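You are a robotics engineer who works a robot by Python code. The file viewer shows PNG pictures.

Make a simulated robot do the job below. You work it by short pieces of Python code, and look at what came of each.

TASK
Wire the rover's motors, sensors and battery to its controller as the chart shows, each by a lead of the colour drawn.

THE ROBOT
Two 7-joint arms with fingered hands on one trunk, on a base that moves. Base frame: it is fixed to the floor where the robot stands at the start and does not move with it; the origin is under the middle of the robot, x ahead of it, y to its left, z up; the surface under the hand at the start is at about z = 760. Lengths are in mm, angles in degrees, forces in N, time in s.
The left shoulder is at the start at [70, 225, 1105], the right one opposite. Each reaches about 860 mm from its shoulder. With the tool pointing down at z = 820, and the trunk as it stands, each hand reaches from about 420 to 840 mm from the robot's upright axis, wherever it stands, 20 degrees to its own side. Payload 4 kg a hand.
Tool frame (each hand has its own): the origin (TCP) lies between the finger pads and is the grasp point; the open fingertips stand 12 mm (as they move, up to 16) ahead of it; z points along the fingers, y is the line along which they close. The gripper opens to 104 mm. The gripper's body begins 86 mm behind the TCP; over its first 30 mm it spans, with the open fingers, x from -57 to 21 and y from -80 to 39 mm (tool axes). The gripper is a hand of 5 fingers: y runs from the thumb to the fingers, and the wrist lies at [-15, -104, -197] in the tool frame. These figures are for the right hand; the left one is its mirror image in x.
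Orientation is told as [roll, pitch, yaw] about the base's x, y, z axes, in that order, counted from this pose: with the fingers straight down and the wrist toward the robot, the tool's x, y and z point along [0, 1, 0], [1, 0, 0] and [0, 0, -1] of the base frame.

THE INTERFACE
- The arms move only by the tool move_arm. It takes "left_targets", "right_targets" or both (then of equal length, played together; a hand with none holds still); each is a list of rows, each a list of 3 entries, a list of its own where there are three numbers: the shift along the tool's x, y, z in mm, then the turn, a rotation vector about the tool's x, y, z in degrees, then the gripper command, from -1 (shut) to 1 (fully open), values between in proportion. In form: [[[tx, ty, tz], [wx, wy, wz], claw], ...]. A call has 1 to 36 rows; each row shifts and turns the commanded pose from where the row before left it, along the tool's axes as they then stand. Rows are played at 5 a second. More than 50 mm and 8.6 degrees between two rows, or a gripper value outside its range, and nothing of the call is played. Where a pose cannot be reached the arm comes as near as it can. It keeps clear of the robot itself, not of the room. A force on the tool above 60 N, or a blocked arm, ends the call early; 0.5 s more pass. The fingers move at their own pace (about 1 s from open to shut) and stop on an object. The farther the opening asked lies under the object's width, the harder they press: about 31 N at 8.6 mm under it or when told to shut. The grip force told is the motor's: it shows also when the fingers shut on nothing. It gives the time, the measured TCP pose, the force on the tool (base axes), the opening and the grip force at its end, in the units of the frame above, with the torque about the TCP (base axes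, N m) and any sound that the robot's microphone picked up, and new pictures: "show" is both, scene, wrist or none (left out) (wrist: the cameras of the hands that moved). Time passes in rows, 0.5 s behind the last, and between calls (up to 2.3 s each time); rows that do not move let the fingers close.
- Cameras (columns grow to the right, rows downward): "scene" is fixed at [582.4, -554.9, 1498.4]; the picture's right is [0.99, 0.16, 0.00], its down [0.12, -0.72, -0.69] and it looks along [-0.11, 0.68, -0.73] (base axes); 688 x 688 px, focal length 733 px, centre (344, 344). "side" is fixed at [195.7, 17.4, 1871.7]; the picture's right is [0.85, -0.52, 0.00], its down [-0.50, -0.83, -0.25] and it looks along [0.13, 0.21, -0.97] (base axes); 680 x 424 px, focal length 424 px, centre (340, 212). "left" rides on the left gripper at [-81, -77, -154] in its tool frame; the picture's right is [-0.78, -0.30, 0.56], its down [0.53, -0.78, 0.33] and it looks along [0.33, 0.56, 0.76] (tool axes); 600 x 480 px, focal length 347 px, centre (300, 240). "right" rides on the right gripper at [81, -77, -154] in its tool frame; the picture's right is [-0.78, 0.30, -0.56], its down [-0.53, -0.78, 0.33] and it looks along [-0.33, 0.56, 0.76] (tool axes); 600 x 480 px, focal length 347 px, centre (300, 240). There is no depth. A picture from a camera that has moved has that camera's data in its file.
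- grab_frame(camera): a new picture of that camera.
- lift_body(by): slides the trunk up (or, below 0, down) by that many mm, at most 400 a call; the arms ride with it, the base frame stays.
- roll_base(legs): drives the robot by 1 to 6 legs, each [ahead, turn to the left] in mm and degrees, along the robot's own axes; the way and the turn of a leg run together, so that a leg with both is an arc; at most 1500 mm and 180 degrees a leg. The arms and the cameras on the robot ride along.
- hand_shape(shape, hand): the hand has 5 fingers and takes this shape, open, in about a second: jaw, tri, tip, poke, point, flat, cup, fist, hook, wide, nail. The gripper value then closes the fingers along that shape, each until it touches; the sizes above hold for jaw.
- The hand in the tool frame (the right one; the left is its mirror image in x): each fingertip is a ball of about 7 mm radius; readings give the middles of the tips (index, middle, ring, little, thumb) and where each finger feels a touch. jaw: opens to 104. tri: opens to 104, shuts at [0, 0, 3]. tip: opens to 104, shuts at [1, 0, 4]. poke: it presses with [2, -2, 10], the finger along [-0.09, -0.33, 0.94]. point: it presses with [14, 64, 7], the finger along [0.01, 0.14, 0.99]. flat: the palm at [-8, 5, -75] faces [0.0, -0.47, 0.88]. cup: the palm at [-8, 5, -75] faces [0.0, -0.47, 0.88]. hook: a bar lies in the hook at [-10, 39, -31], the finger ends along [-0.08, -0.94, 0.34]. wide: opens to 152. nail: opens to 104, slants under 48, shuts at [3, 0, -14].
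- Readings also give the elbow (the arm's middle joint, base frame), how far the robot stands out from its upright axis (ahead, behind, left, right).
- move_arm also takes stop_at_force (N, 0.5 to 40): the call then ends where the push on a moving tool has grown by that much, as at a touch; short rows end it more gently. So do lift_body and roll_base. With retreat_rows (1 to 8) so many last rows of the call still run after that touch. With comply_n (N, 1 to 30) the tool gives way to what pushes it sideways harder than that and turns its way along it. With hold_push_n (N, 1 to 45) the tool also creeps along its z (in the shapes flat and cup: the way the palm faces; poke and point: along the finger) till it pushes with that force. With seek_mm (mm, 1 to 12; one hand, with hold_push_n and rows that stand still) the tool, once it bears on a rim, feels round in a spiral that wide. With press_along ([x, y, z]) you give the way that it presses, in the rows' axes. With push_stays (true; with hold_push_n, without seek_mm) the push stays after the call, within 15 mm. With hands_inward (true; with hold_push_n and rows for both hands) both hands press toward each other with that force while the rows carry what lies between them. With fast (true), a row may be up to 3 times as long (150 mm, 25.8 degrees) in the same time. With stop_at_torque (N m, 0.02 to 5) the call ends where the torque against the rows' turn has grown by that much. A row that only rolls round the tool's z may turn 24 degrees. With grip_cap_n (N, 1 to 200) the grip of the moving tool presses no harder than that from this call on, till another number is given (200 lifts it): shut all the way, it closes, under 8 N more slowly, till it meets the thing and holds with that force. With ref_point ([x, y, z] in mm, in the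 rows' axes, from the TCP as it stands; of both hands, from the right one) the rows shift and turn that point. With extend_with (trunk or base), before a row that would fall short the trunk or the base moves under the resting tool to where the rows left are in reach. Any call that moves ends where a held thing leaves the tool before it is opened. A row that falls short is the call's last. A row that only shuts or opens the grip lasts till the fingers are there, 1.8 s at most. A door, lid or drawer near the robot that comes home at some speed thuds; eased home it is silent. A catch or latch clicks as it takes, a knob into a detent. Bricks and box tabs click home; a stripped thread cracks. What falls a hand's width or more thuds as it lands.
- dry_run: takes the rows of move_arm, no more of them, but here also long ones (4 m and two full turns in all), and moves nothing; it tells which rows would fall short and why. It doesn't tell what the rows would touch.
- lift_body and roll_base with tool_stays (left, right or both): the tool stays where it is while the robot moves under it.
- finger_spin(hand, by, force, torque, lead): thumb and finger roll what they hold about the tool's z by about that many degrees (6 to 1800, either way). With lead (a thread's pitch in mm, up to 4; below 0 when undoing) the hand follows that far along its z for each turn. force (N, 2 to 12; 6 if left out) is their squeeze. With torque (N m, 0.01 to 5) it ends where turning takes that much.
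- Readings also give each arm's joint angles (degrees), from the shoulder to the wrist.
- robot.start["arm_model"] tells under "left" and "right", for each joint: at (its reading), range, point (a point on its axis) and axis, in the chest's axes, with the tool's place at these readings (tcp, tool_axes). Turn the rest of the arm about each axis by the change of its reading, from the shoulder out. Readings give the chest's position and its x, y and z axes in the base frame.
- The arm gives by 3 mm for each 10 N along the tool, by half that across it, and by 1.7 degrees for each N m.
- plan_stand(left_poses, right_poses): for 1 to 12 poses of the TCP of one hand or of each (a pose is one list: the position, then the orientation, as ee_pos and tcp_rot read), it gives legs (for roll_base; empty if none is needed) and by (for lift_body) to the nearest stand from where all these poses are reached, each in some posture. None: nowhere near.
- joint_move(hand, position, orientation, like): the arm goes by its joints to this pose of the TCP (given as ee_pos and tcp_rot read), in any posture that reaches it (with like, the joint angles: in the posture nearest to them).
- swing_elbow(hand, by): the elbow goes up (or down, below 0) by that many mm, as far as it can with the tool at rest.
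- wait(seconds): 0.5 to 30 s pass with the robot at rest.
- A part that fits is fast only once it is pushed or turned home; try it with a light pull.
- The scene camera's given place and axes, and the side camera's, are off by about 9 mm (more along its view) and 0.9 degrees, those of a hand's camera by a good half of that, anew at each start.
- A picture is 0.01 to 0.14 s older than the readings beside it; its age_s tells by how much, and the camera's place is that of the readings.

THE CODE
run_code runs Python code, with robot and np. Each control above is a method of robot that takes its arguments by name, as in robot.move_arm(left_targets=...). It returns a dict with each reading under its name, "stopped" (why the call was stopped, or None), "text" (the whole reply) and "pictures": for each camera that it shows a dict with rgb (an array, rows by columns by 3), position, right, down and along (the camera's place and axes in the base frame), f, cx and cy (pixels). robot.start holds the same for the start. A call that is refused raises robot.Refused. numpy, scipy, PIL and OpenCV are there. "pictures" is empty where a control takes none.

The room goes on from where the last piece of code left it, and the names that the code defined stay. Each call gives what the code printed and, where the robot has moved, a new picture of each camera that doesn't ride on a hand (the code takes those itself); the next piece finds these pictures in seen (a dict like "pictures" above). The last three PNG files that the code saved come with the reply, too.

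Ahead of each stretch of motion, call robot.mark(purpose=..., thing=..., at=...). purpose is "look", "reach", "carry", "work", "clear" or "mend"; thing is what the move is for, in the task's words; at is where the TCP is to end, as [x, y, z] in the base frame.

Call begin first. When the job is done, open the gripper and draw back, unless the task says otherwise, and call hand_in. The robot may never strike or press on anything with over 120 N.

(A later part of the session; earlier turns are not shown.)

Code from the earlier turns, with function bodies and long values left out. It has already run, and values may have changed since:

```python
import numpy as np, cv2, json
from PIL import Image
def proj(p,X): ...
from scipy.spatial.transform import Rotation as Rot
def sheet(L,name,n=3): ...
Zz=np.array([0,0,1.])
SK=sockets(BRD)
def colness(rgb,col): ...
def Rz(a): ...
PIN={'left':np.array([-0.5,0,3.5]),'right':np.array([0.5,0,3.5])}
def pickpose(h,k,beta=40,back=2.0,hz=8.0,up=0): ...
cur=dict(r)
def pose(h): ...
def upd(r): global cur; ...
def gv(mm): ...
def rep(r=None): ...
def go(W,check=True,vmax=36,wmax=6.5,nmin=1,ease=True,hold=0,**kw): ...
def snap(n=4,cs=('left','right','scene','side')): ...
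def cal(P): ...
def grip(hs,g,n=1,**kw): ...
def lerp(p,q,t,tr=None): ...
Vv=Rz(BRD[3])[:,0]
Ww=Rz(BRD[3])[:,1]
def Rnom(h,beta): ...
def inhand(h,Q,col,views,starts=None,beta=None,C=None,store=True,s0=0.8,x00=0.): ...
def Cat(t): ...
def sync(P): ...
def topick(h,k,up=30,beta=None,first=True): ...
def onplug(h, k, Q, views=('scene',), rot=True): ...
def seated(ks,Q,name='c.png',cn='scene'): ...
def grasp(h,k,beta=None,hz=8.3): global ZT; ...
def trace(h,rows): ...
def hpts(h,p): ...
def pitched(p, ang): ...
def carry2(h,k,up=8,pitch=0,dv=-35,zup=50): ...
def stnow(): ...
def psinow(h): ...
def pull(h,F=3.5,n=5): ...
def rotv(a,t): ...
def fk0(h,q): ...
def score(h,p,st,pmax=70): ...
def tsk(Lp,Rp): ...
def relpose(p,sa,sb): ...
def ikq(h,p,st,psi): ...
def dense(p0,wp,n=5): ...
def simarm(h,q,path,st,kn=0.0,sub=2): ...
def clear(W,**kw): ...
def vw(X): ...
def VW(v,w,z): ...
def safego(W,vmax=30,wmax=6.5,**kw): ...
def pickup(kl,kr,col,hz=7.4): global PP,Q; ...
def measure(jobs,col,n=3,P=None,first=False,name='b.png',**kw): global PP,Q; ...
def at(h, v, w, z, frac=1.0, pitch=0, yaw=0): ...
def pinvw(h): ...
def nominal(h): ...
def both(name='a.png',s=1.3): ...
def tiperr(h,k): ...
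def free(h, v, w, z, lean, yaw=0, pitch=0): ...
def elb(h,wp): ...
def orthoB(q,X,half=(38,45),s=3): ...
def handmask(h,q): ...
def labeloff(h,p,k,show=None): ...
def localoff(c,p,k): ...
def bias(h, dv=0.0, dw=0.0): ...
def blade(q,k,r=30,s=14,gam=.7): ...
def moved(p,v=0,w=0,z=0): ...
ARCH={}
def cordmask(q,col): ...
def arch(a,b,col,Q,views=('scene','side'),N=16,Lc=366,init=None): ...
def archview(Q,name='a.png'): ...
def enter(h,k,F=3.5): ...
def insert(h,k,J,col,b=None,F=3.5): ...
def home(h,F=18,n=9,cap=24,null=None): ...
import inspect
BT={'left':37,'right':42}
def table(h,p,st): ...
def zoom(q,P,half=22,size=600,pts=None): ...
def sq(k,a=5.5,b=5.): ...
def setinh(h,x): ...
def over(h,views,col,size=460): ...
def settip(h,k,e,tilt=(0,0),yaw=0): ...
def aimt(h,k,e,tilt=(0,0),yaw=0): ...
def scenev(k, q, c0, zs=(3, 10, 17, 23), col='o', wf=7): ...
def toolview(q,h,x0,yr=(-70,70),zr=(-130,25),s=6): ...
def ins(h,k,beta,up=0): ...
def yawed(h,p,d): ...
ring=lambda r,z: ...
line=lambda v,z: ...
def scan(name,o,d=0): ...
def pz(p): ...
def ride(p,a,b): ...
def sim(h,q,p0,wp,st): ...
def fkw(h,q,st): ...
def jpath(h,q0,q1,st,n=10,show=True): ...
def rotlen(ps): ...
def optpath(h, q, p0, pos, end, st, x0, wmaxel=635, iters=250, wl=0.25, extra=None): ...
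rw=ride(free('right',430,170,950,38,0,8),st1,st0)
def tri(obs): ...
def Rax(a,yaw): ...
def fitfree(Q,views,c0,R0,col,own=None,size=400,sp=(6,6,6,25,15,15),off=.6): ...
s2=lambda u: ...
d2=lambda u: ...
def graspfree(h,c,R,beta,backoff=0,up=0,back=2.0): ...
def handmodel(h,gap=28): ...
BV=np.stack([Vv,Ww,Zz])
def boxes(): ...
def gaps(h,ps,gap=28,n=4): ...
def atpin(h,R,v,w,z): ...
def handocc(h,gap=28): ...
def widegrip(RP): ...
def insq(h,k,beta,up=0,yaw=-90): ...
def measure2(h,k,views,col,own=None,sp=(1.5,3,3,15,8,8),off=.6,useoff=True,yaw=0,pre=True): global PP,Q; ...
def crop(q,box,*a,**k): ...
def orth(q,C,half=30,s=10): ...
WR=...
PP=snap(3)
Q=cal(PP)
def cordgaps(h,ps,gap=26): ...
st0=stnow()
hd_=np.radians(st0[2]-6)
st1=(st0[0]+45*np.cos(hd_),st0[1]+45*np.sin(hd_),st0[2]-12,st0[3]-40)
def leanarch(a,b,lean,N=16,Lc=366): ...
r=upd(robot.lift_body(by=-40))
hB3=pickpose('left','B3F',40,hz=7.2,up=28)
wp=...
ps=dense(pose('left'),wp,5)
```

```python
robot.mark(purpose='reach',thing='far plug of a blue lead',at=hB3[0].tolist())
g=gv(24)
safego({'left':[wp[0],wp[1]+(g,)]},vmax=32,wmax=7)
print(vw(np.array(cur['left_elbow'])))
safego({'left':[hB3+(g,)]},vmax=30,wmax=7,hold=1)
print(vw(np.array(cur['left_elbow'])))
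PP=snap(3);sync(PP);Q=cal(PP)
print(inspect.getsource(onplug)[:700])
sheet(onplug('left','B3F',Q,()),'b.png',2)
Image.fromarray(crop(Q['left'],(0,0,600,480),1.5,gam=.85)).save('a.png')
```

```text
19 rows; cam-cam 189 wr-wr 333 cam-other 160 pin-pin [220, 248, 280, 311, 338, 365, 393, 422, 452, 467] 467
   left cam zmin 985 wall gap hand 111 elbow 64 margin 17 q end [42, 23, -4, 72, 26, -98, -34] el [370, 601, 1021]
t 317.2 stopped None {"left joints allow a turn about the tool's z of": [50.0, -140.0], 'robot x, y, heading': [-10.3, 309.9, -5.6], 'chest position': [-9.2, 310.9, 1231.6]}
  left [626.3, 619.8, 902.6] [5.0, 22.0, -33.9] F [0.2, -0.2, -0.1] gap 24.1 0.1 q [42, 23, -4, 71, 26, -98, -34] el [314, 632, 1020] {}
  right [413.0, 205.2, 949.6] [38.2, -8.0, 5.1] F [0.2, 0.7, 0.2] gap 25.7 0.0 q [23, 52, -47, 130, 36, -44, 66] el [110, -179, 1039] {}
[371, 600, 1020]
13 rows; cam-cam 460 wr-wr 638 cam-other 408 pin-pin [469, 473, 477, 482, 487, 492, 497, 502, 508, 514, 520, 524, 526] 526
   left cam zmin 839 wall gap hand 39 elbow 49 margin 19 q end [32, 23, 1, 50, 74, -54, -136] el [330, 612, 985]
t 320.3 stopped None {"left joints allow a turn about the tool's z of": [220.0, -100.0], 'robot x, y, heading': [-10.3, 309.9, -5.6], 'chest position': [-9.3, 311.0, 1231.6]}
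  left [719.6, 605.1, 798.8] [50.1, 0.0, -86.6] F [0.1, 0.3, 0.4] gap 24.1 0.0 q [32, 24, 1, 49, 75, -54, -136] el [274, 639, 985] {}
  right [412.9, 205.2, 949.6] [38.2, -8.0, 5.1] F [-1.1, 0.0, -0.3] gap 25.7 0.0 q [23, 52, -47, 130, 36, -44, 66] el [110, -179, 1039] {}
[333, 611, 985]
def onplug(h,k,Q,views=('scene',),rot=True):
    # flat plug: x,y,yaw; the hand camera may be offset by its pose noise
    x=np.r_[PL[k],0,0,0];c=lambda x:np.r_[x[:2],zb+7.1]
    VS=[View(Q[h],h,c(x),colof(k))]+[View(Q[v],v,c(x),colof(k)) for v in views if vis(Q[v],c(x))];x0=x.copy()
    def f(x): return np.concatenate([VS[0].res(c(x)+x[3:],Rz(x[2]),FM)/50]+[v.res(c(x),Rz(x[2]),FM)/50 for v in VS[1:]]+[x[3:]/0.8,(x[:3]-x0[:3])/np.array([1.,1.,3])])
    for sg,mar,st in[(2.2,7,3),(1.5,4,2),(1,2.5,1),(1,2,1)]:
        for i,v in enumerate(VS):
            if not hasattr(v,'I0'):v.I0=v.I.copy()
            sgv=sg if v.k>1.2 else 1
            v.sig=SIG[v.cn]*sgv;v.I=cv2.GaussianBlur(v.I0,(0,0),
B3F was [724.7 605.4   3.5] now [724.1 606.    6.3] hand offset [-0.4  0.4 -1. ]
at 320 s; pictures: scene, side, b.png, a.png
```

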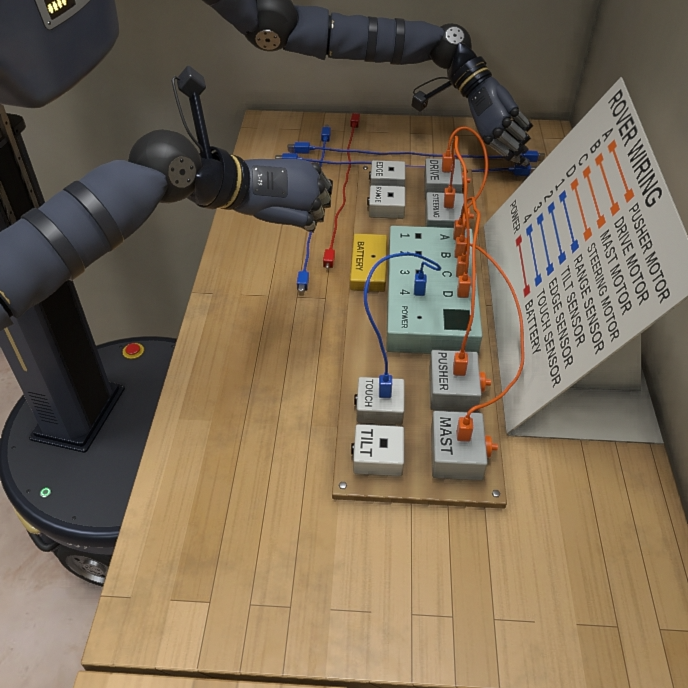

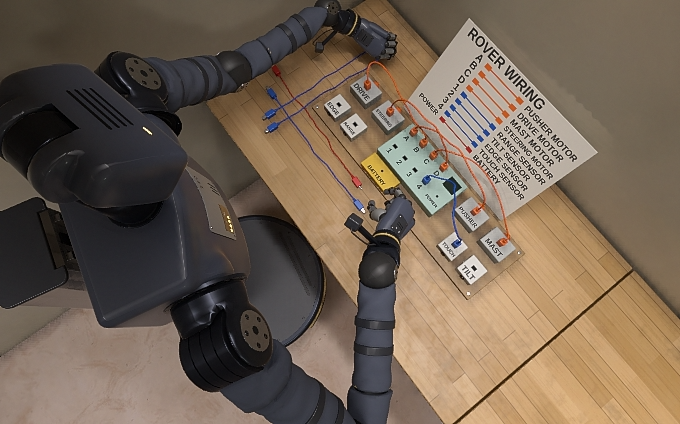

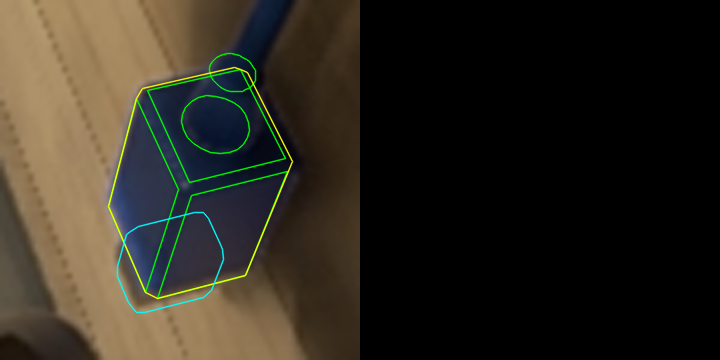

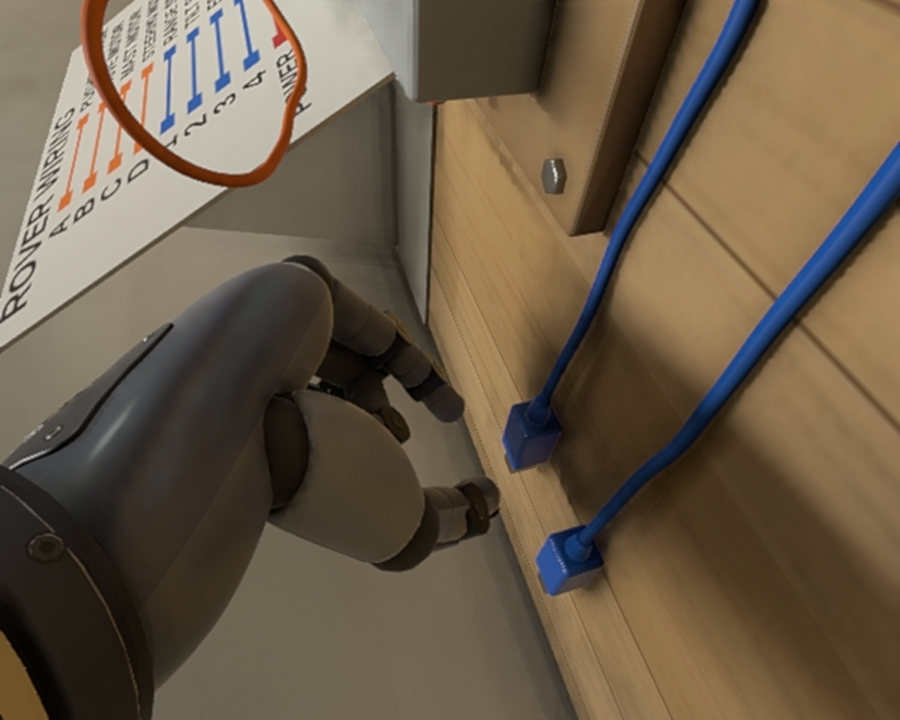

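```python
def plugpose(h,v,w,z,az,el,roll,Rp=None):
    # held plug points at azimuth az (0=+v, 90=+w), elevation el; roll turns it about its own axis from the flat pick-up attitude
    a=np.cos(np.radians(el))*(Rz(az)@Vv)+np.sin(np.radians(el))*Zz;g=np.cross(a,Zz)*(1 if h=='left' else -1);g/=np.linalg.norm(g)
    g=Rot.from_rotvec(np.radians(roll)*a).as_matrix()@g;Rd=np.stack([a,g,np.cross(a,g)],1);R=Rd@(Rnom(h,BT[h]) if Rp is None else Rp).T
    return VW(v,w,z)-R@PIN[h],R
gp=grasp('left','B3F',40,7.2);print(gaps('left',[gp]))
print(np.degrees(Rot.from_matrix(plugpose('left',0,0,0,1,0,0)[1].T@gp[1]).magnitude()))
for az,el,ro in((0,0,-90),(20,0,-110),(-20,0,-70),(0,-20,-90),(0,20,-90),(20,-20,-110)):
    WL=[gp,moved(gp,-6,0,45),plugpose('left',705,535,930,0,0,-12),plugpose('left',605,520,1065,az*.3,el*.3,ro*.4),plugpose('left',520,470,1165,az*.7,el*.7,ro*.75),plugpose('left',490,350,1200,az,el,ro)]
    o=simarm('left',cur['left_joint angles'],dense(pose('left'),WL,3),stnow(),sub=1)
    back_=[at('left',540,290,1060,1) if False else free('left',520,290,1060,25,-10,35),free('left',540,215,900,38,0,10),ins('left','s3',40)]
    o2=simarm('left',o[-1][0],dense(WL[-1],back_,4),stnow(),sub=1)
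    print((az,el,ro),'elbow w',round(max(x[1]@Ww for x in o)),'margin',round(min(x[2] for x in o)),o[-1][0].round(),vw(o[-1][1]),{k:vw(x) for k,x in hpts('left',WL[-1]).items() if k in('cam','wr')},'| then',round(max(x[1]@Ww for x in o2)),round(min(x[2] for x in o2)),o2[-1][0].round())
```

```text
[('table', 0), ('DRIVE', 28), ('board', 36), ('wall', 50)]
0.03820150738663861
(0, 0, -90) elbow w 673 margin 4 [ -7. -12.   9. 140.  87. -38. -69.] [101, 458, 908] {'cam': [310, 392, 1118], 'wr': [346, 491, 1096]} | then 454 -1 [ 10. -14.  -6.  92.  11. -56.  25.]
(20, 0, -110) elbow w 665 margin -14 [ -19.  -37.   -3.  134.  121.  -34. -126.] [26, 336, 976] {'cam': [316, 299, 1108], 'wr': [322, 392, 1054]} | then 690 -32 [  28.   21.  -49.   92.  196.   45. -102.]
(-20, 0, -70) elbow w 691 margin 12 [  8.  13.  14. 132.  98. -53. -58.] [208, 585, 917] {'cam': [344, 476, 1137], 'wr': [412, 557, 1150]} | then 590 1 [ 10. -14.  -6.  92.  11. -56.  25.]
(0, -20, -90) elbow w 679 margin -6 [ -2.  -8.   6. 150.  43. -46. -17.] [131, 470, 905] {'cam': [292, 392, 1185], 'wr': [319, 491, 1151]} | then 444 -5 [ 10. -14.  -6.  92.  11. -56.  25.]
(0, 20, -90) elbow w 669 margin 8 [  -3.  -15.   14.  128.  117.  -52. -106.] [119, 438, 911] {'cam': [348, 392, 1061], 'wr': [391, 491, 1053]} | then 473 -3 [ 10. -14.  -6.  92.  11. -56.  25.]
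(20, -20, -110) elbow w 667 margin -9 [-23. -32. -19. 143.  37.  -4. -45.] [7, 360, 969] {'cam': [297, 292, 1176], 'wr': [283, 378, 1112]} | then 429 -21 [ 10. -14.  -6.  92.  11. -56.  25.]
at 320 s; pictures: none, as the robot has not moved
```

```python
res_=[]
for (v,w,z) in((590,340,1230),(620,380,1230),(600,300,1230)):
  for az,el,ro in((0,0,-90),(-15,0,-80),(-15,-20,-80),(0,-20,-90),(-30,-10,-65)):
    WL=[gp,moved(gp,-6,0,45),plugpose('left',705,525,930,0,0,-20),plugpose('left',620,490,1060,az*.3,el*.3,ro*.55),plugpose('left',590,450,1170,az*.7,el*.7,ro*.85),plugpose('left',v,w,z,az,el,ro)]
    o=simarm('left',cur['left_joint angles'],dense(pose('left'),WL,3),stnow(),sub=1)
    back_=[free('left',560,270,1080,20,-5,40),free('left',540,215,900,38,0,10),ins('left','s3',40)]
    o2=simarm('left',o[-1][0],dense(WL[-1],back_,4),stnow(),sub=1)
    print((v,w),(az,el,ro),'elbow w',round(max(x[1]@Ww for x in o)),'margin',round(min(x[2] for x in o)),o[-1][0].round(),vw(o[-1][1]),'| then',round(max(x[1]@Ww for x in o2)),round(min(x[2] for x in o2)),o2[-1][0].round())
```

```text
(590, 340) (0, 0, -90) elbow w 651 margin 19 [ 13.  -4.   7. 124.  80. -32. -60.] [218, 479, 915] | then 463 -3 [ 10. -14.  -6.  92.  11. -56.  25.]
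(590, 340) (-15, 0, -80) elbow w 653 margin 27 [ 20.   9.   9. 117.  95. -45. -59.] [271, 546, 934] | then 554 2 [ 10. -14.  -6.  92.  11. -56.  25.]
(590, 340) (-15, -20, -80) elbow w 657 margin 22 [ 25.  18.   5. 122.  71. -48. -18.] [298, 593, 957] | then 576 9 [ 10. -14.  -6.  92.  11. -56.  25.]
(590, 340) (0, -20, -90) elbow w 651 margin 12 [ 18.  -4.   6. 132.  39. -47. -11.] [244, 474, 924] | then 443 7 [ 10. -14.  -6.  92.  11. -56.  25.]
(590, 340) (-30, -10, -65) elbow w 670 margin 32 [ 35.  23.   4. 105. 102. -63. -52.] [341, 608, 993] | then 624 10 [ 10. -11.  -9.  92.  11. -55.  29.]
(620, 380) (0, 0, -90) elbow w 651 margin 23 [ 17.   0.  13. 119.  88. -34. -62.] [243, 502, 921] | then 498 -2 [ 10. -14.  -6.  92.  11. -56.  25.]
(620, 380) (-15, 0, -80) elbow w 653 margin 31 [ 24.  12.  14. 110. 102. -49. -63.] [290, 562, 945] | then 579 7 [ 10. -14.  -6.  92.  11. -56.  25.]
(620, 380) (-15, -20, -80) elbow w 657 margin 28 [ 27.  22.   9. 115.  81. -50. -25.] [307, 611, 968] | then 604 10 [ 10. -12.  -7.  92.  11. -55.  27.]
(620, 380) (0, -20, -90) elbow w 651 margin 17 [ 21.   3.  12. 127.  49. -45. -13.] [266, 512, 930] | then 477 6 [ 10. -14.  -6.  92.  11. -56.  25.]
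(620, 380) (-30, -10, -65) elbow w 670 margin 32 [ 38.  25.   7.  97. 107. -68. -57.] [352, 620, 1008] | then 636 11 [ 11.  -9. -10.  92.  12. -55.  31.]
(600, 300) (0, 0, -90) elbow w 651 margin 15 [ 15.  -8.   2. 121.  76. -29. -62.] [223, 456, 921] | then 438 -5 [ 10. -14.  -6.  92.  11. -56.  25.]
(600, 300) (-15, 0, -80) elbow w 653 margin 28 [ 23.   6.   4. 114.  90. -42. -60.] [280, 524, 937] | then 529 2 [ 10. -14.  -6.  92.  11. -56.  25.]
(600, 300) (-15, -20, -80) elbow w 657 margin 24 [ 28.  14.  -1. 120.  64. -47. -16.] [310, 566, 958] | then 547 9 [ 10. -14.  -6.  92.  11. -56.  25.]
(600, 300) (0, -20, -90) elbow w 651 margin 14 [ 19.  -9.   1. 129.  33. -44. -13.] [245, 441, 931] | then 432 7 [ 10. -14.  -6.  92.  11. -56.  25.]
(600, 300) (-30, -10, -65) elbow w 670 margin 32 [ 37.  19.  -1. 104.  98. -60. -52.] [353, 586, 996] | then 606 11 [ 10. -11.  -8.  92.  11. -55.  28.]
at 320 s; pictures: none, as the robot has not moved
```

```python
for (v,w,az,el,ro) in((505,440,-28,-10,-62),(500,470,-15,-10,-70),(520,450,-15,0,-75),(520,470,0,0,-70),(500,450,-10,10,-70),(520,430,-20,0,-75)):
    WL=[gp,moved(gp,-6,0,45),plugpose('left',705,520,930,0,0,-25),plugpose('left',605,(w+520)/2,1050,az*.4,el*.5,ro*.75),plugpose('left',v,w,1135,az,el,ro),plugpose('left',v+25,w-35,1215,az*.8,el,ro-6),plugpose('left',600,350,1232,-10,-10,-83)]
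    path=dense(pose('left'),WL,3);o=simarm('left',cur['left_joint angles'],path,stnow(),sub=1)
    print((v,w,az,el,ro),'elbow w',[round(x[1]@Ww) for x in o[2::3]],'margin',[round(x[2]) for x in o[2::3]],'wrist w',round(max(hpts('left',p)['wr']@Ww for p in path)),o[14][0].round())
```

```text
(505, 440, -28, -10, -62) elbow w [604, 621, 643, 652, 656, 655, 586] margin [32, 45, 49, 41, 27, 21, 22] wrist w 679 [  7.  26.  24. 117. 116. -72. -64.]
(500, 470, -15, -10, -70) elbow w [604, 621, 643, 639, 637, 650, 590] margin [32, 45, 49, 39, 19, 13, 22] wrist w 684 [ -3.  20.  33. 125. 112. -62. -61.]
(520, 450, -15, 0, -75) elbow w [604, 621, 643, 617, 591, 590, 591] margin [32, 45, 49, 40, 24, 19, 22] wrist w 680 [ -0.  12.  28. 120. 117. -62. -76.]
(520, 470, 0, 0, -70) elbow w [604, 621, 643, 621, 585, 596, 564] margin [32, 45, 49, 35, 15, 11, 22] wrist w 677 [ -6.  10.  31. 129. 105. -52. -75.]
(500, 450, -10, 10, -70) elbow w [604, 621, 643, 614, 572, 571, 594] margin [32, 45, 49, 39, 21, 16, 22] wrist w 677 [ -4.   8.  30. 123. 119. -63. -90.]
(520, 430, -20, 0, -75) elbow w [604, 621, 643, 616, 590, 583, 589] margin [32, 45, 49, 41, 27, 21, 22] wrist w 678 [  2.  12.  25. 117. 118. -64. -76.]
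at 320 s; pictures: none, as the robot has not moved
```

```python
go({'left':[gp]},vmax=9,stop_at_force=5)
grip(['left'],-1.0,grip_cap_n=13)
PP=snap(2,('left',));sync(PP);Q=cal(PP)
sheet(inhand('left',Q,'b',['left'],beta=40),'b.png',2)
p0=pose('left')
WL=[moved(p0,-6,0,45),plugpose('left',712,508,935,0,0,-14),plugpose('left',610,468,1055,-5,0,-50),plugpose('left',508,445,1135,-14,0,-73),plugpose('left',535,405,1218,-13,-3,-80),plugpose('left',600,350,1235,-10,-10,-83)]
path=dense(p0,WL,4);print(round(max(hpts('left',p)['wr']@Ww for p in path)),gaps('left',path[4:],13),cordgaps('left',path,13));print(clear({'left':WL},vmax=26))
```

```text
t 321.9 stopped None {"left joints allow a turn about the tool's z of": [220.0, -100.0], 'robot x, y, heading': [-10.3, 309.9, -5.6], 'chest position': [-9.2, 311.0, 1231.6]}
  left [721.0, 607.2, 771.6] [49.9, 0.2, -83.7] F [0.1, 0.4, -0.4] gap 24.1 0.0 q [32, 22, 2, 45, 75, -50, -140] el [274, 632, 984] {}
  right [413.0, 205.2, 949.7] [38.2, -8.0, 5.1] F [0.0, -0.2, 0.7] gap 25.7 0.1 q [23, 52, -47, 130, 36, -44, 66] el [110, -179, 1039] {}
t 323.2 stopped None {"left joints allow a turn about the tool's z of": [220.0, -100.0], 'robot x, y, heading': [-10.3, 309.9, -5.6], 'chest position': [-9.3, 311.0, 1231.6]}
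  left [721.0, 607.1, 771.7] [49.9, 0.2, -83.8] F [0.3, -0.8, -0.3] gap 12.4 12.9 q [32, 22, 2, 45, 75, -50, -140] el [274, 632, 984] {'left_mean force': [-0.27, -0.15, 0.1], 'left_touch': [[-1.1, 7.3, 3.9], None, None, None, [-0.5, -8.2, 1.7]]}
  right [413.0, 205.2, 949.7] [38.2, -8.0, 5.1] F [0.3, -0.1, -0.1] gap 25.7 0.1 q [23, 52, -47, 130, 36, -44, 66] el [110, -179, 1039] {'right_mean force': [0.0, 0.08, -0.05]}
left ['left'] cost 0.217 [-0.1, 0.7, -0.4, 2.4, -3.2, -3.8, 0.7] sd [0.7, 0.5, 0.3, 2.4, 1.1, 2.4, 0.4] tip [748.0, 611.5, 767.1]
658 [('wall', 30), ('relief DRIVE', 62), ('plug DRIVE', 68), ('DRIVE', 74)] {'C-MAST': 295, 's4-TOUCH': 349, 'B-DRIVE': 40, 'A-PUSHER': 217, 'D-STEERING': 140}
27 rows; cam-cam 326 wr-wr 530 cam-other 364 pin-pin [530, 497, 450, 409, 374, 349, 345, 372, 379] 381
   left cam zmin 824 wall gap hand 26 elbow 24 margin 16 q end [21, 13, 6, 122, 75, -39, -33] el [275, 570, 939]
True
at 323 s; pictures: scene, side, b.png
```

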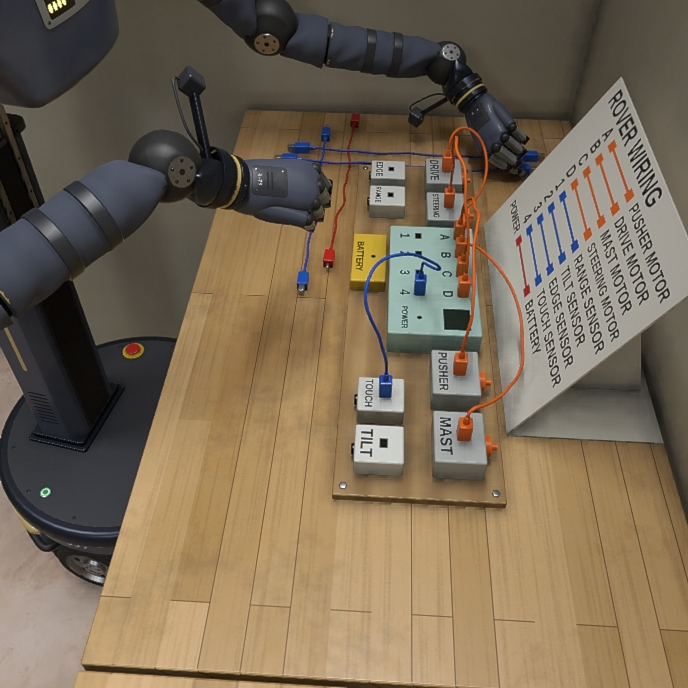

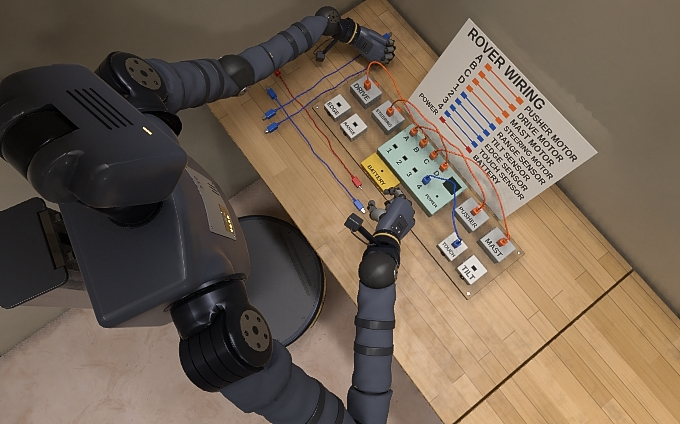

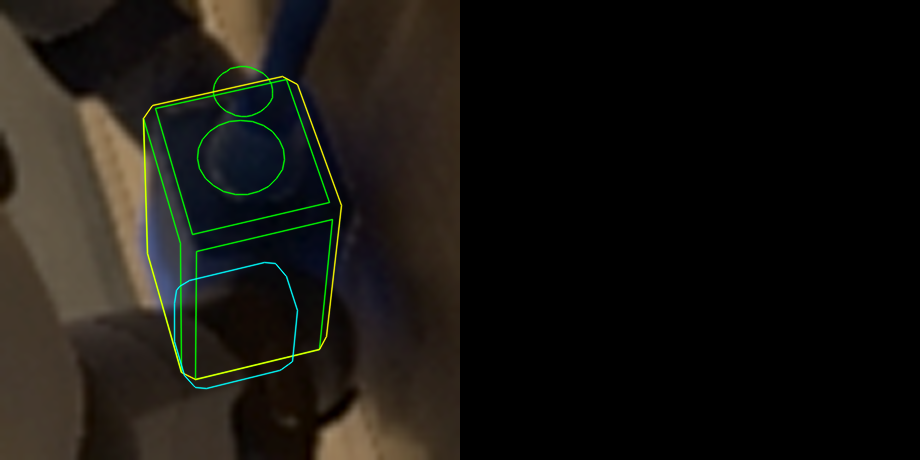

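```python
nominal('left')
robot.mark(purpose='carry',thing='blue lead, lifted so its other plug hangs',at=WL[-1][0].tolist())
go({'left':WL[:4]},check=False,vmax=28)
print(vw(np.array(cur['left_elbow'])))
Image.fromarray(crop(robot.grab_frame(camera='right')['pictures']['right'],(0,0,600,480),1.5,gam=.85)).save('a.png')
```

```text
t 327.6 stopped None {"left joints allow a turn about the tool's z of": [160.0, -40.0], 'robot x, y, heading': [-10.3, 309.9, -5.6], 'chest position': [-9.2, 311.0, 1232.0]}
  left [463.6, 494.3, 1135.8] [51.6, -72.9, -100.2] F [-0.1, -0.1, -0.6] gap 12.3 13.2 q [-3, 13, 28, 122, 117, -60, -77] el [94, 614, 916] {'left_touch': [[-0.3, 8.7, 4.0], None, None, None, [-0.6, -8.5, 2.7]]}
  right [413.0, 205.2, 949.7] [38.2, -8.0, 5.1] F [-0.5, 0.0, -0.2] gap 25.7 0.2 q [23, 52, -47, 130, 36, -44, 66] el [109, -179, 1041] {}
[151, 602, 916]
at 328 s; pictures: scene, side, a.png
```

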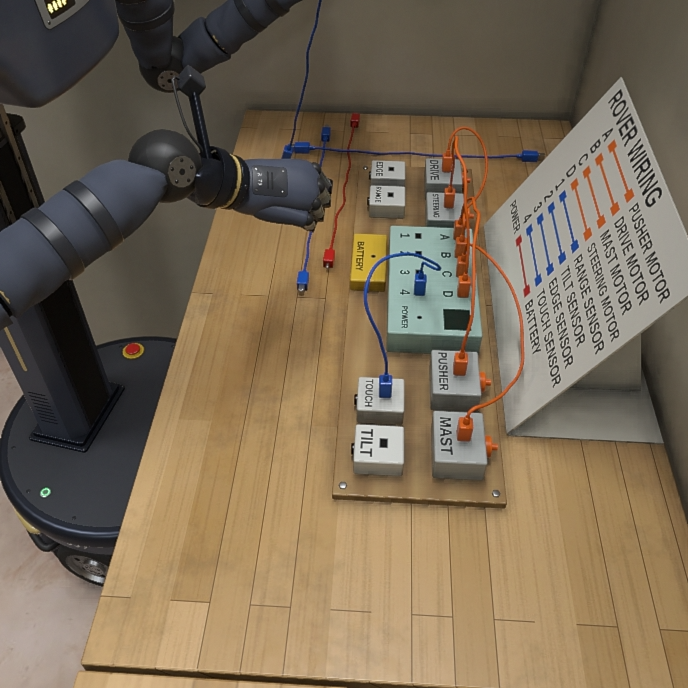

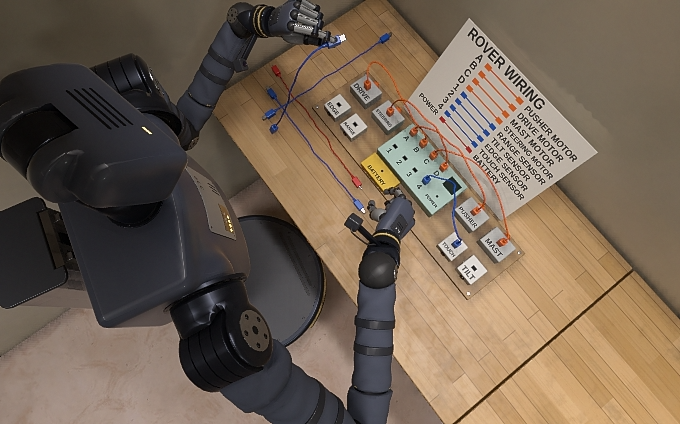

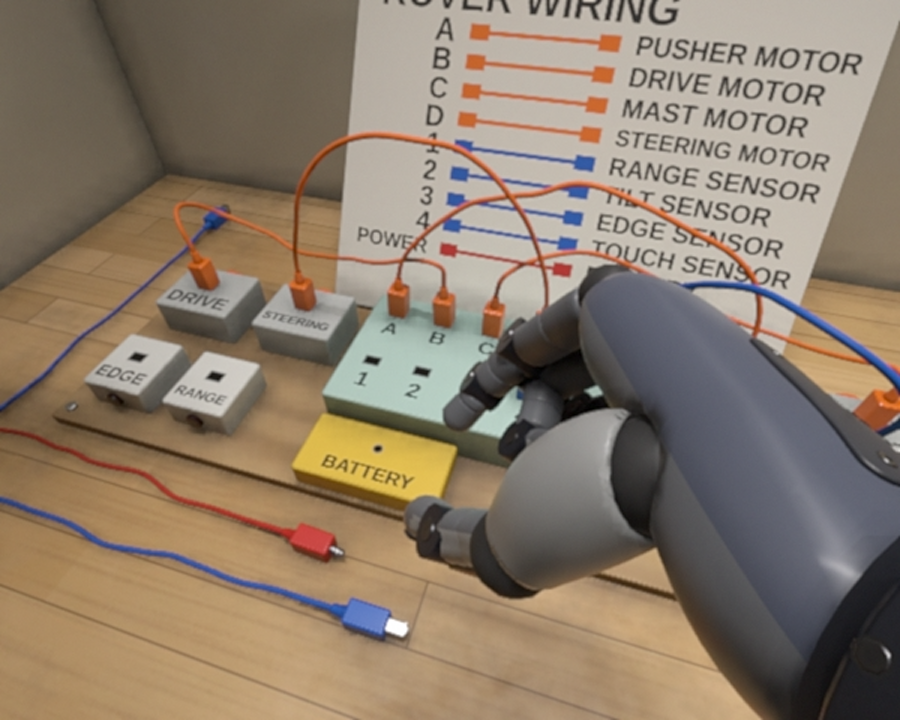

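```python
safego({'left':[plugpose('left',505,440,1190,-14,0,-76)]+WL[4:]},vmax=18,hold=3)
def blobs(q,col,thr=.12):
    return colness(q['rgb'],col)>thr
A1=robot.grab_frame(camera='scene')['pictures']['scene']['rgb'].astype(float);r=upd(robot.wait(seconds=.5)) if False else None
PP=snap(1);Q=cal(PP)
Image.fromarray(crop(PP['right'],(0,0,600,480),1.5,gam=.85)).save('a.png');print(vw(np.array(cur['left_elbow'])))
```

```text
13 rows; cam-cam 326 wr-wr 530 cam-other 364 pin-pin [351, 360, 368, 374, 376, 376, 375, 375, 376, 378, 379, 380, 381] 381
   left cam zmin 1078 wall gap hand 43 elbow 53 margin 15 q end [20, 19, 3, 122, 76, -34, -31] el [275, 598, 946]
t 331.4 stopped None {"left joints allow a turn about the tool's z of": [300.0, -30.0], 'robot x, y, heading': [-10.3, 309.9, -5.6], 'chest position': [-9.3, 310.9, 1232.0]}
  left [562.0, 405.9, 1235.2] [-5.3, -78.1, -40.0] F [-0.8, 0.7, -0.2] gap 12.3 13.0 q [20, 19, 3, 122, 77, -33, -31] el [215, 623, 946] {'left_mean force': [0.09, -0.04, -0.17], 'left_touch': [[-1.3, 7.6, 4.3], None, None, None, [0.5, -8.5, 2.8]]}
  right [413.0, 205.1, 949.7] [38.2, -8.0, 5.1] F [-0.1, 0.8, 0.6] gap 25.7 0.1 q [23, 52, -47, 130, 36, -44, 66] el [109, -179, 1041] {'right_mean force': [0.14, 0.17, 0.18]}
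[273, 601, 946]
at 332 s; pictures: scene, side, a.png
```

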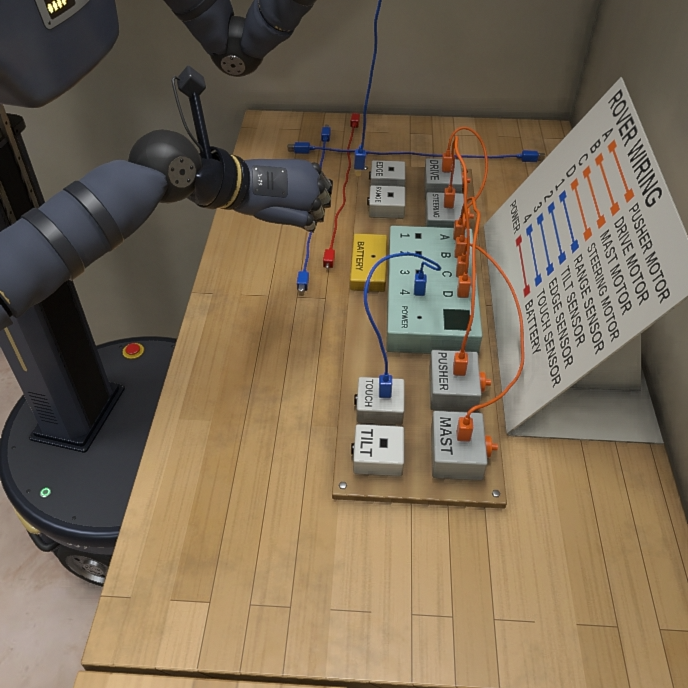

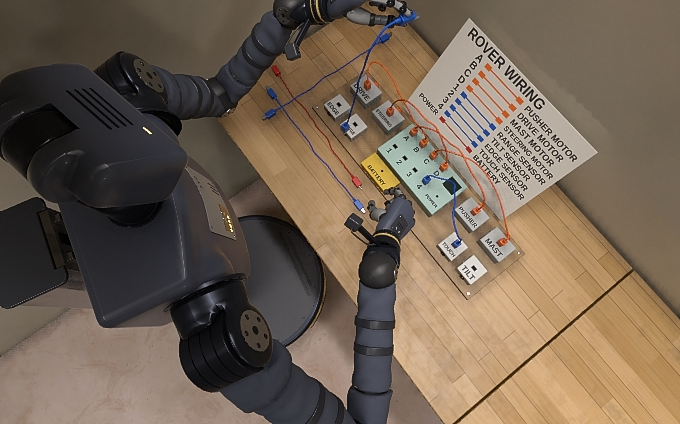

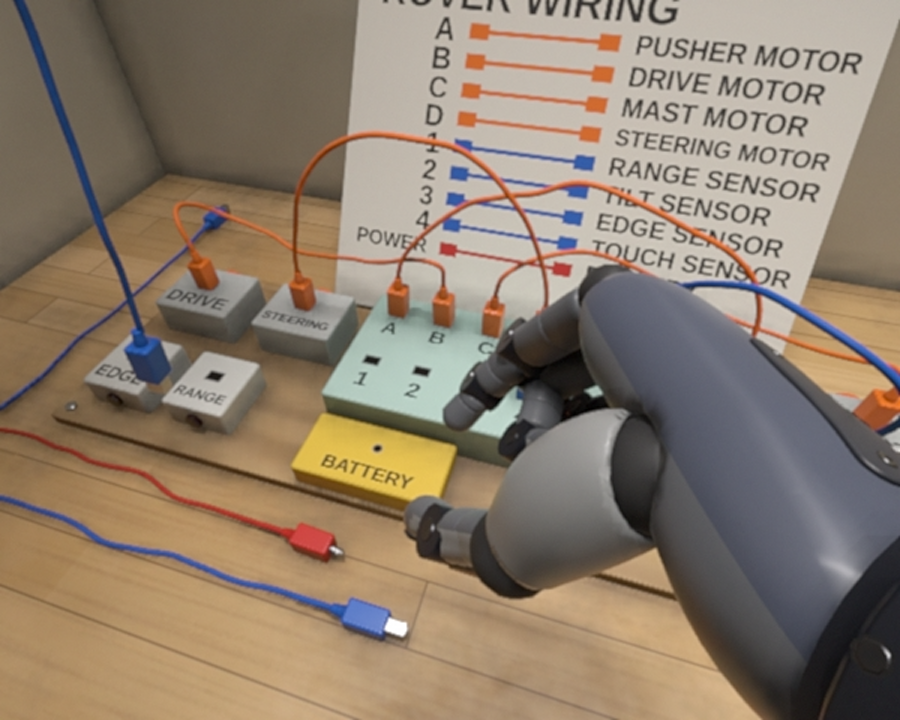

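```python
def cent(q,u,r=14,col='b'):
    x,y=int(u[0]),int(u[1]);m=np.clip(colness(q['rgb'][y-r:y+r,x-r:x+r],col)-.1,0,None);yy,xx=np.mgrid[y-r:y+r,x-r:x+r];return np.array([(m*xx).sum(),(m*yy).sum()])/m.sum()+.5
for i in range(3):
    o=robot.grab_frame(camera='right');print(o.get('t'),cent(o['pictures']['right'],(98,240),22).round(2))
PP=snap(3);sync(PP);Q=cal(PP)
d=localoff('right',PP['right'],'BATTERY');Q['right']['position']=Q['right']['position']-d
c0=tri([(Q['right'],(98.5,240)),(Q['scene'],(360,158))]);print(BV@c0)
L=[];FR=[]
for yw in(0,45,90):
    r_=fitfree(Q,['right','scene'],c0,Rax(-Zz,yw),'b');L+=r_[2];FR.append(r_)
sheet(L,'b.png',2)
u=proj(Q['right'],c0-Zz*8);u2=proj(Q['scene'],c0-Zz*8)
Image.fromarray(np.hstack([crop(Q['right'],u,30,10),crop(Q['scene'],u2,20,15)]).astype(np.uint8)).save('a.png')
```

```text
code155:3: RuntimeWarning: invalid value encountered in divide
  x,y=int(u[0]),int(u[1]);m=np.clip(colness(q['rgb'][y-r:y+r,x-r:x+r],col)-.1,0,None);yy,xx=np.mgrid[y-r:y+r,x-r:x+r];return np.array([(m*xx).sum(),(m*yy).sum()])/m.sum()+.5
None [nan nan]
None [nan nan]
None [nan nan]
right sees ['s1', 's2', 'BATTERY', 'EDGE'] offset [0.16 0.78 0.12] res 0.15
[493.89701385 385.78979463 873.86473619]
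cost [0.449, 0.283] c [494.2 387.1 876.7] axis [ 0.13  0.17 -0.98] pinch [ 0.99 -0.03  0.13] tip [497.6 391.4 851.3] sd [1.  0.5 0.8 2.7 1.1 1.6] off [ 0.1 -0. ]
cost [0.495, 0.305] c [495.1 388.8 873.7] axis [ 0.19  0.2  -0.96] pinch [0.83 0.49 0.27] tip [500.1 393.9 848.8] sd [0.8 1.  0.4 2.4 1.  1.4] off [0.  0.1]
cost [0.445, 0.286] c [493.9 386.7 877.3] axis [ 0.11  0.19 -0.98] pinch [-0.02  0.98  0.19] tip [496.7 391.6 852. ] sd [0.6 0.7 0.6 3.  1.6 1.2] off [ 0.1 -0.1]
at 335 s; pictures: b.png, a.png
```

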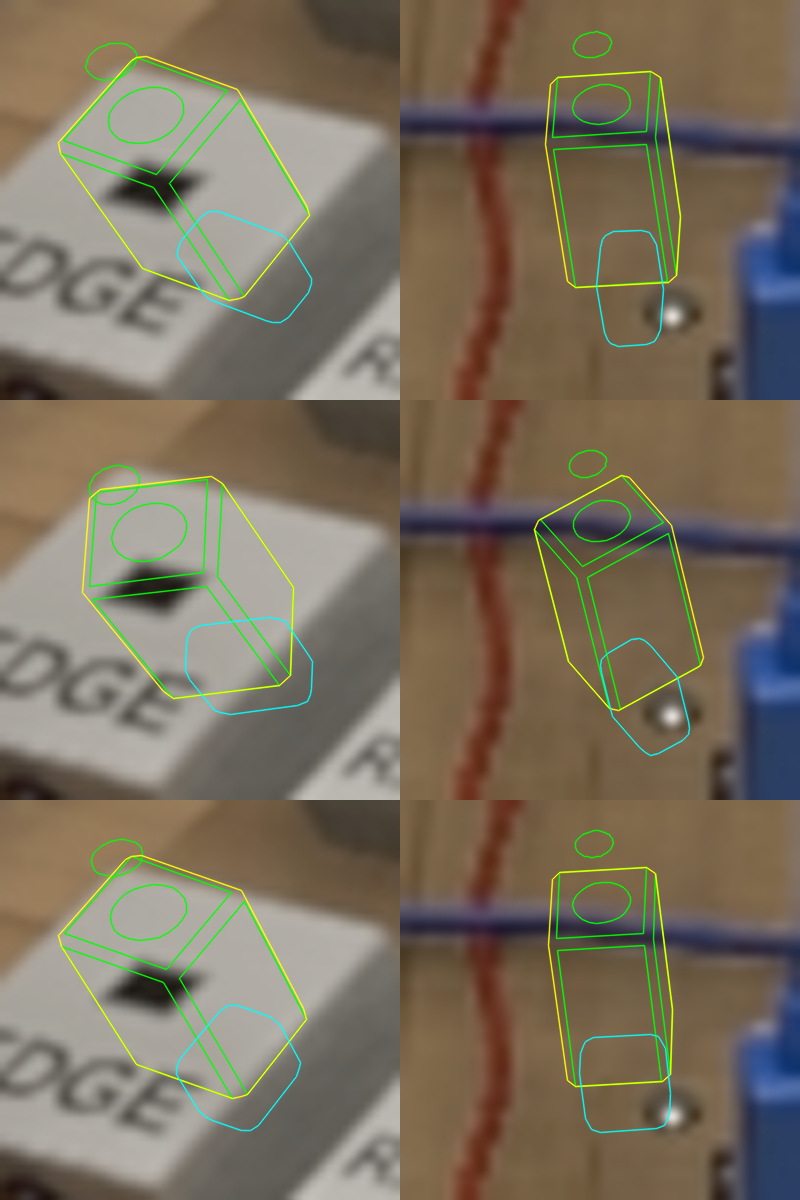

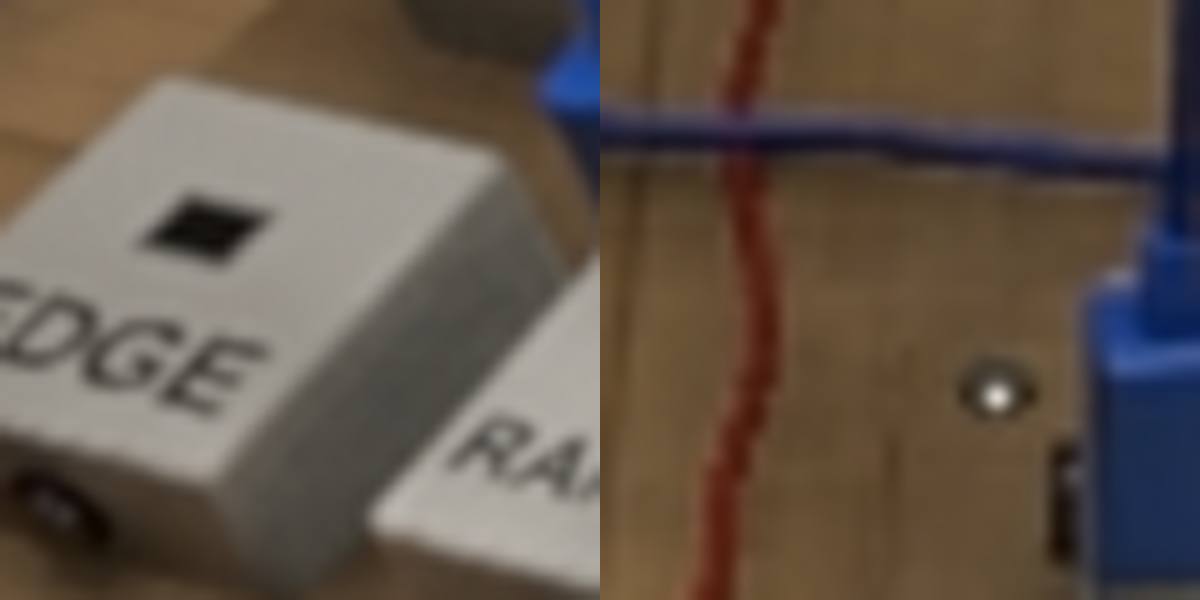

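```python
def findplug(q,c0,col='b',r=70,mm=11):
    u=proj(q,c0);k=q['f']/((c0-q['position'])@q['along']);m=np.clip(colness(q['rgb'],col),0,.3).astype(np.float32)
    b=cv2.GaussianBlur(m,(0,0),mm*k*.45);yy,xx=np.mgrid[:b.shape[0],:b.shape[1]];b=b*(np.hypot(xx-u[0],yy-u[1])<r*k);y,x=np.unravel_index(b.argmax(),b.shape)
    return cent(q,(x,y),int(20*k),col)
def hang(c0,views=('right','scene')):
    P_=cal(snap(1,views));return tri([(P_[v],findplug(P_[v],c0)) for v in views])
c0=VW(510,370,875)
for i in range(6):
    print(cur['t'],(BV@hang(c0)).round(1));upd(robot.wait(seconds=.5))
```

```text
331.4 [524.3 356.5 876.4]
336.1 [524.5 356.4 876.3]
336.6 [524.5 356.5 876.3]
337.1 [524.5 356.4 876.4]
337.6 [524.7 356.6 875.6]
338.1 [524.5 356.5 876.3]
at 339 s; pictures: scene, side
```

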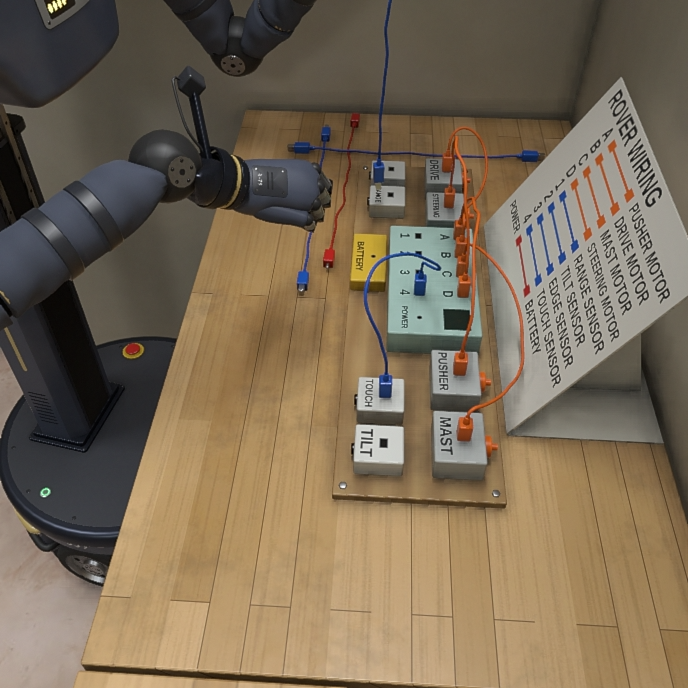

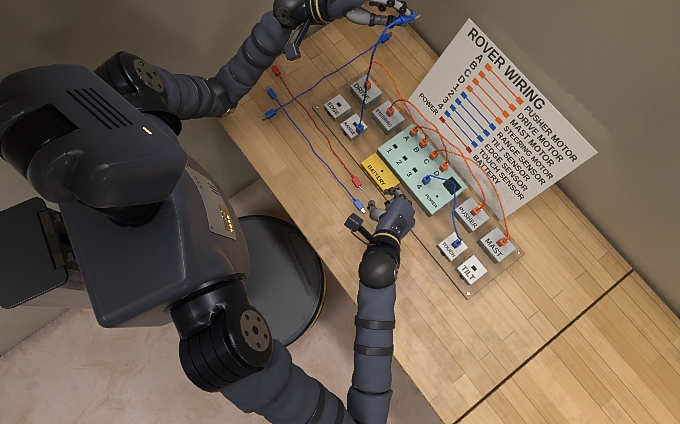

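```python
PP=snap(4);sync(PP);Q=cal(PP)
d=localoff('right',PP['right'],'BATTERY');Q['right']['position']=Q['right']['position']-d
c0=VW(524.5,356.5,875)
L=[];FR=[]
for yw in(0,90):
    r_=fitfree(Q,['right','scene'],c0,Rax(-Zz,yw),'b');L+=r_[2];FR.append(r_)
sheet(L,'b.png',2)
u=proj(Q['right'],c0-Zz*8);u2=proj(Q['scene'],c0-Zz*8)
Image.fromarray(np.hstack([crop(Q['right'],u,30,10),crop(Q['scene'],u2,20,15)]).astype(np.uint8)).save('a.png')
print(BV@(pose('left')[0]+pose('left')[1]@PIN['left']))
```

```text
right sees ['s1', 's2', 'BATTERY', 'EDGE'] offset [0.17 0.79 0.13] res 0.16
cost [0.153, 0.52] c [523.4 356.2 869.3] axis [-0.01 -0.04 -1.  ] pinch [ 0.99  0.11 -0.01] tip [523.2 355.2 843.3] sd [0.5 0.4 0.4 1.8 0.9 0.7] off [0.1 0.2]
cost [0.144, 0.523] c [523.6 356.6 868.9] axis [-0.   -0.04 -1.  ] pinch [-0.17  0.98 -0.04] tip [523.5 355.6 842.9] sd [0.5 0.4 0.4 2.  0.8 0.9] off [-0.   0.1]
[ 599.11546836  349.85260368 1233.93127484]
at 339 s; pictures: b.png, a.png
```

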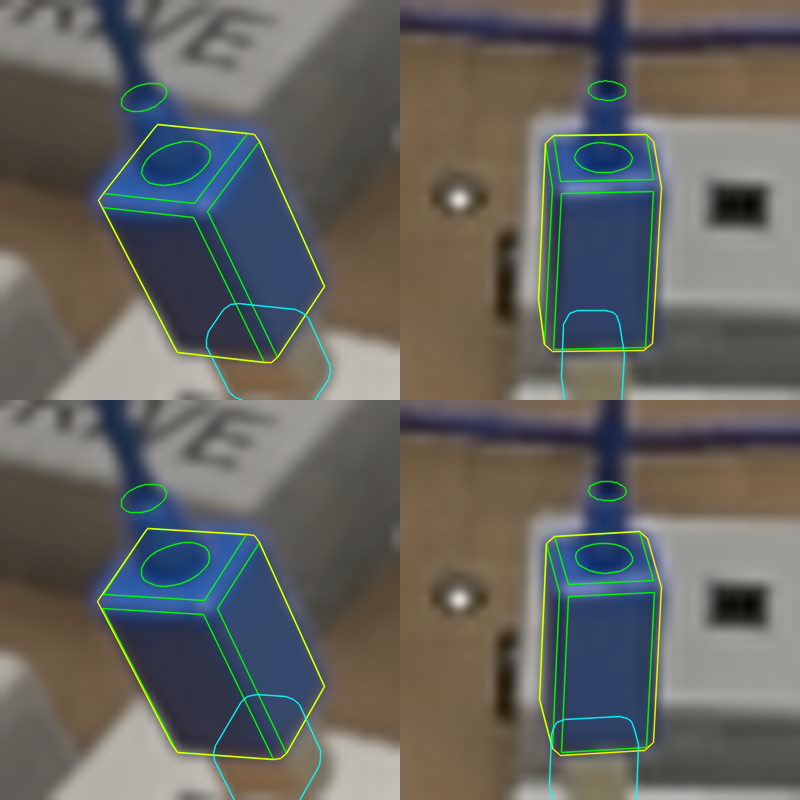

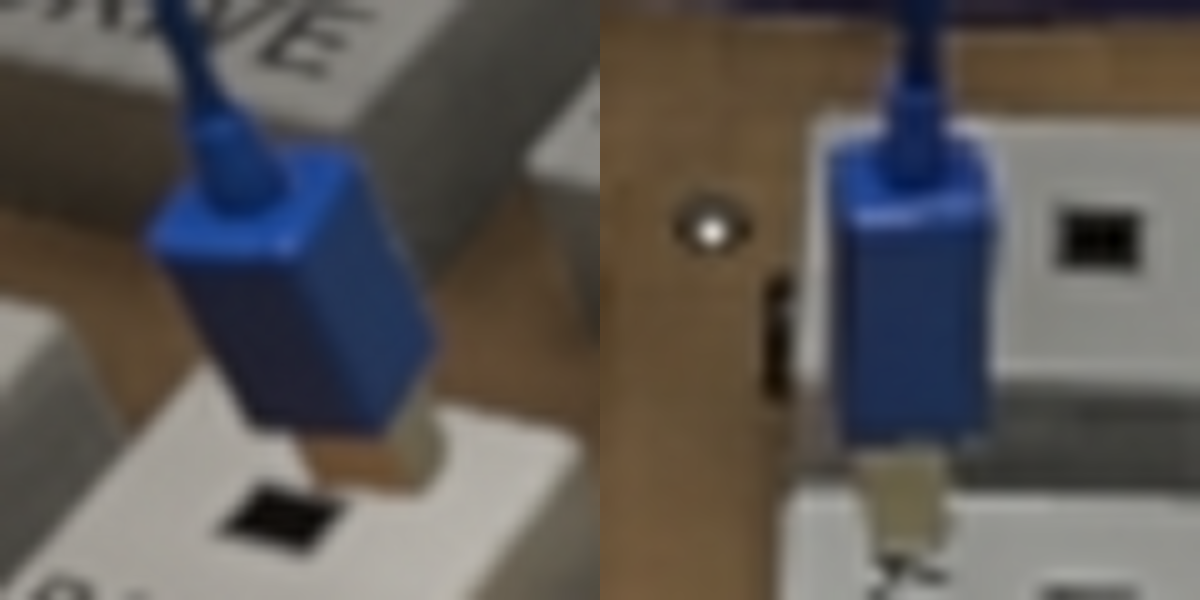

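```python
cH,RH=FR[0][0],FR[0][1]
for b in(40,42,44):print(b,gaps('right',[moved(ins('right','EDGE',b),z=1.5)],13),gaps('left',[moved(ins('left','s3',b),z=.5)],13))
BT['right']=42
gp=graspfree('right',cH,RH,42,back=3.0);pre=moved(gp,0,-20,9)
WR=[lerp(pose('right'),moved(gp,-12,-70,30),1.0)+(gv(28),),pre+(gv(28),)]
ps=dense(pose('right'),WR,4);print(gaps('right',ps),cordgaps('right',ps))
robot.mark(purpose='reach',thing='hanging plug of the blue lead',at=gp[0].tolist())
safego({'right':WR},vmax=28,hold=1)
PP=snap(3);sync(PP);Q=cal(PP)
r_=fitfree(Q,['right'],cH,RH,'b',sp=(1,3,3,6,3,3));sheet(r_[2],'b.png',1)
Image.fromarray(crop(Q['right'],(0,0,600,480),1.5,gam=.85)).save('a.png')
```

```text
40 [('EDGE', 9), ('RANGE', 15), ('DRIVE', 26), ('STEERING', 35)] [('ctl', 8), ('plug B', 13), ('relief B', 15), ('plug C', 18)]
42 [('EDGE', 9), ('RANGE', 13), ('DRIVE', 26), ('STEERING', 34)] [('ctl', 8), ('plug B', 12), ('relief B', 15), ('plug C', 18)]
44 [('EDGE', 9), ('RANGE', 11), ('DRIVE', 25), ('STEERING', 33)] [('ctl', 8), ('plug B', 12), ('relief B', 15), ('plug C', 18)]
[('ctl', 68), ('RANGE', 79), ('relief STEERING', 86), ('bat', 87)] {'C-MAST': 115, 's4-TOUCH': 84, 'B-DRIVE': 103, 'A-PUSHER': 79, 'D-STEERING': 57}
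9 rows; cam-cam 198 wr-wr 374 cam-other 267 pin-pin [372, 361, 354, 349, 348, 349, 353, 358, 361] 361
   right cam zmin 1063 wall gap hand 422 elbow 716 margin 16 q end [38, 17, -61, 97, 38, -49, 59] el [230, -43, 985]
t 341.1 stopped None {"right joints allow a turn about the tool's z of": [140.0, -30.0], 'robot x, y, heading': [-10.3, 309.9, -5.6], 'chest position': [-9.0, 309.7, 1233.0]}
  left [562.2, 406.1, 1235.2] [-5.5, -78.1, -39.9] F [-0.8, -0.2, -0.6] gap 11.9 13.3 q [20, 19, 3, 122, 77, -33, -31] el [217, 622, 951] {'left_touch': [[-0.6, 8.3, 3.4], None, None, None, [-1.4, -8.1, 3.6]]}
  right [491.9, 381.0, 880.1] [39.7, 0.5, 11.7] F [-0.5, 0.1, 0.5] gap 25.7 0.0 q [38, 17, -61, 96, 38, -49, 59] el [231, -19, 985] {}
cost [0.211] c [525.2 353.6 870.8] axis [ 0.01 -0.03 -1.  ] pinch [0.99 0.16 0.01] tip [525.5 353.  844.9] sd [0.7 0.3 0.2 0.8 0.4 0.4] off []
at 341 s; pictures: scene, side, b.png, a.png
```

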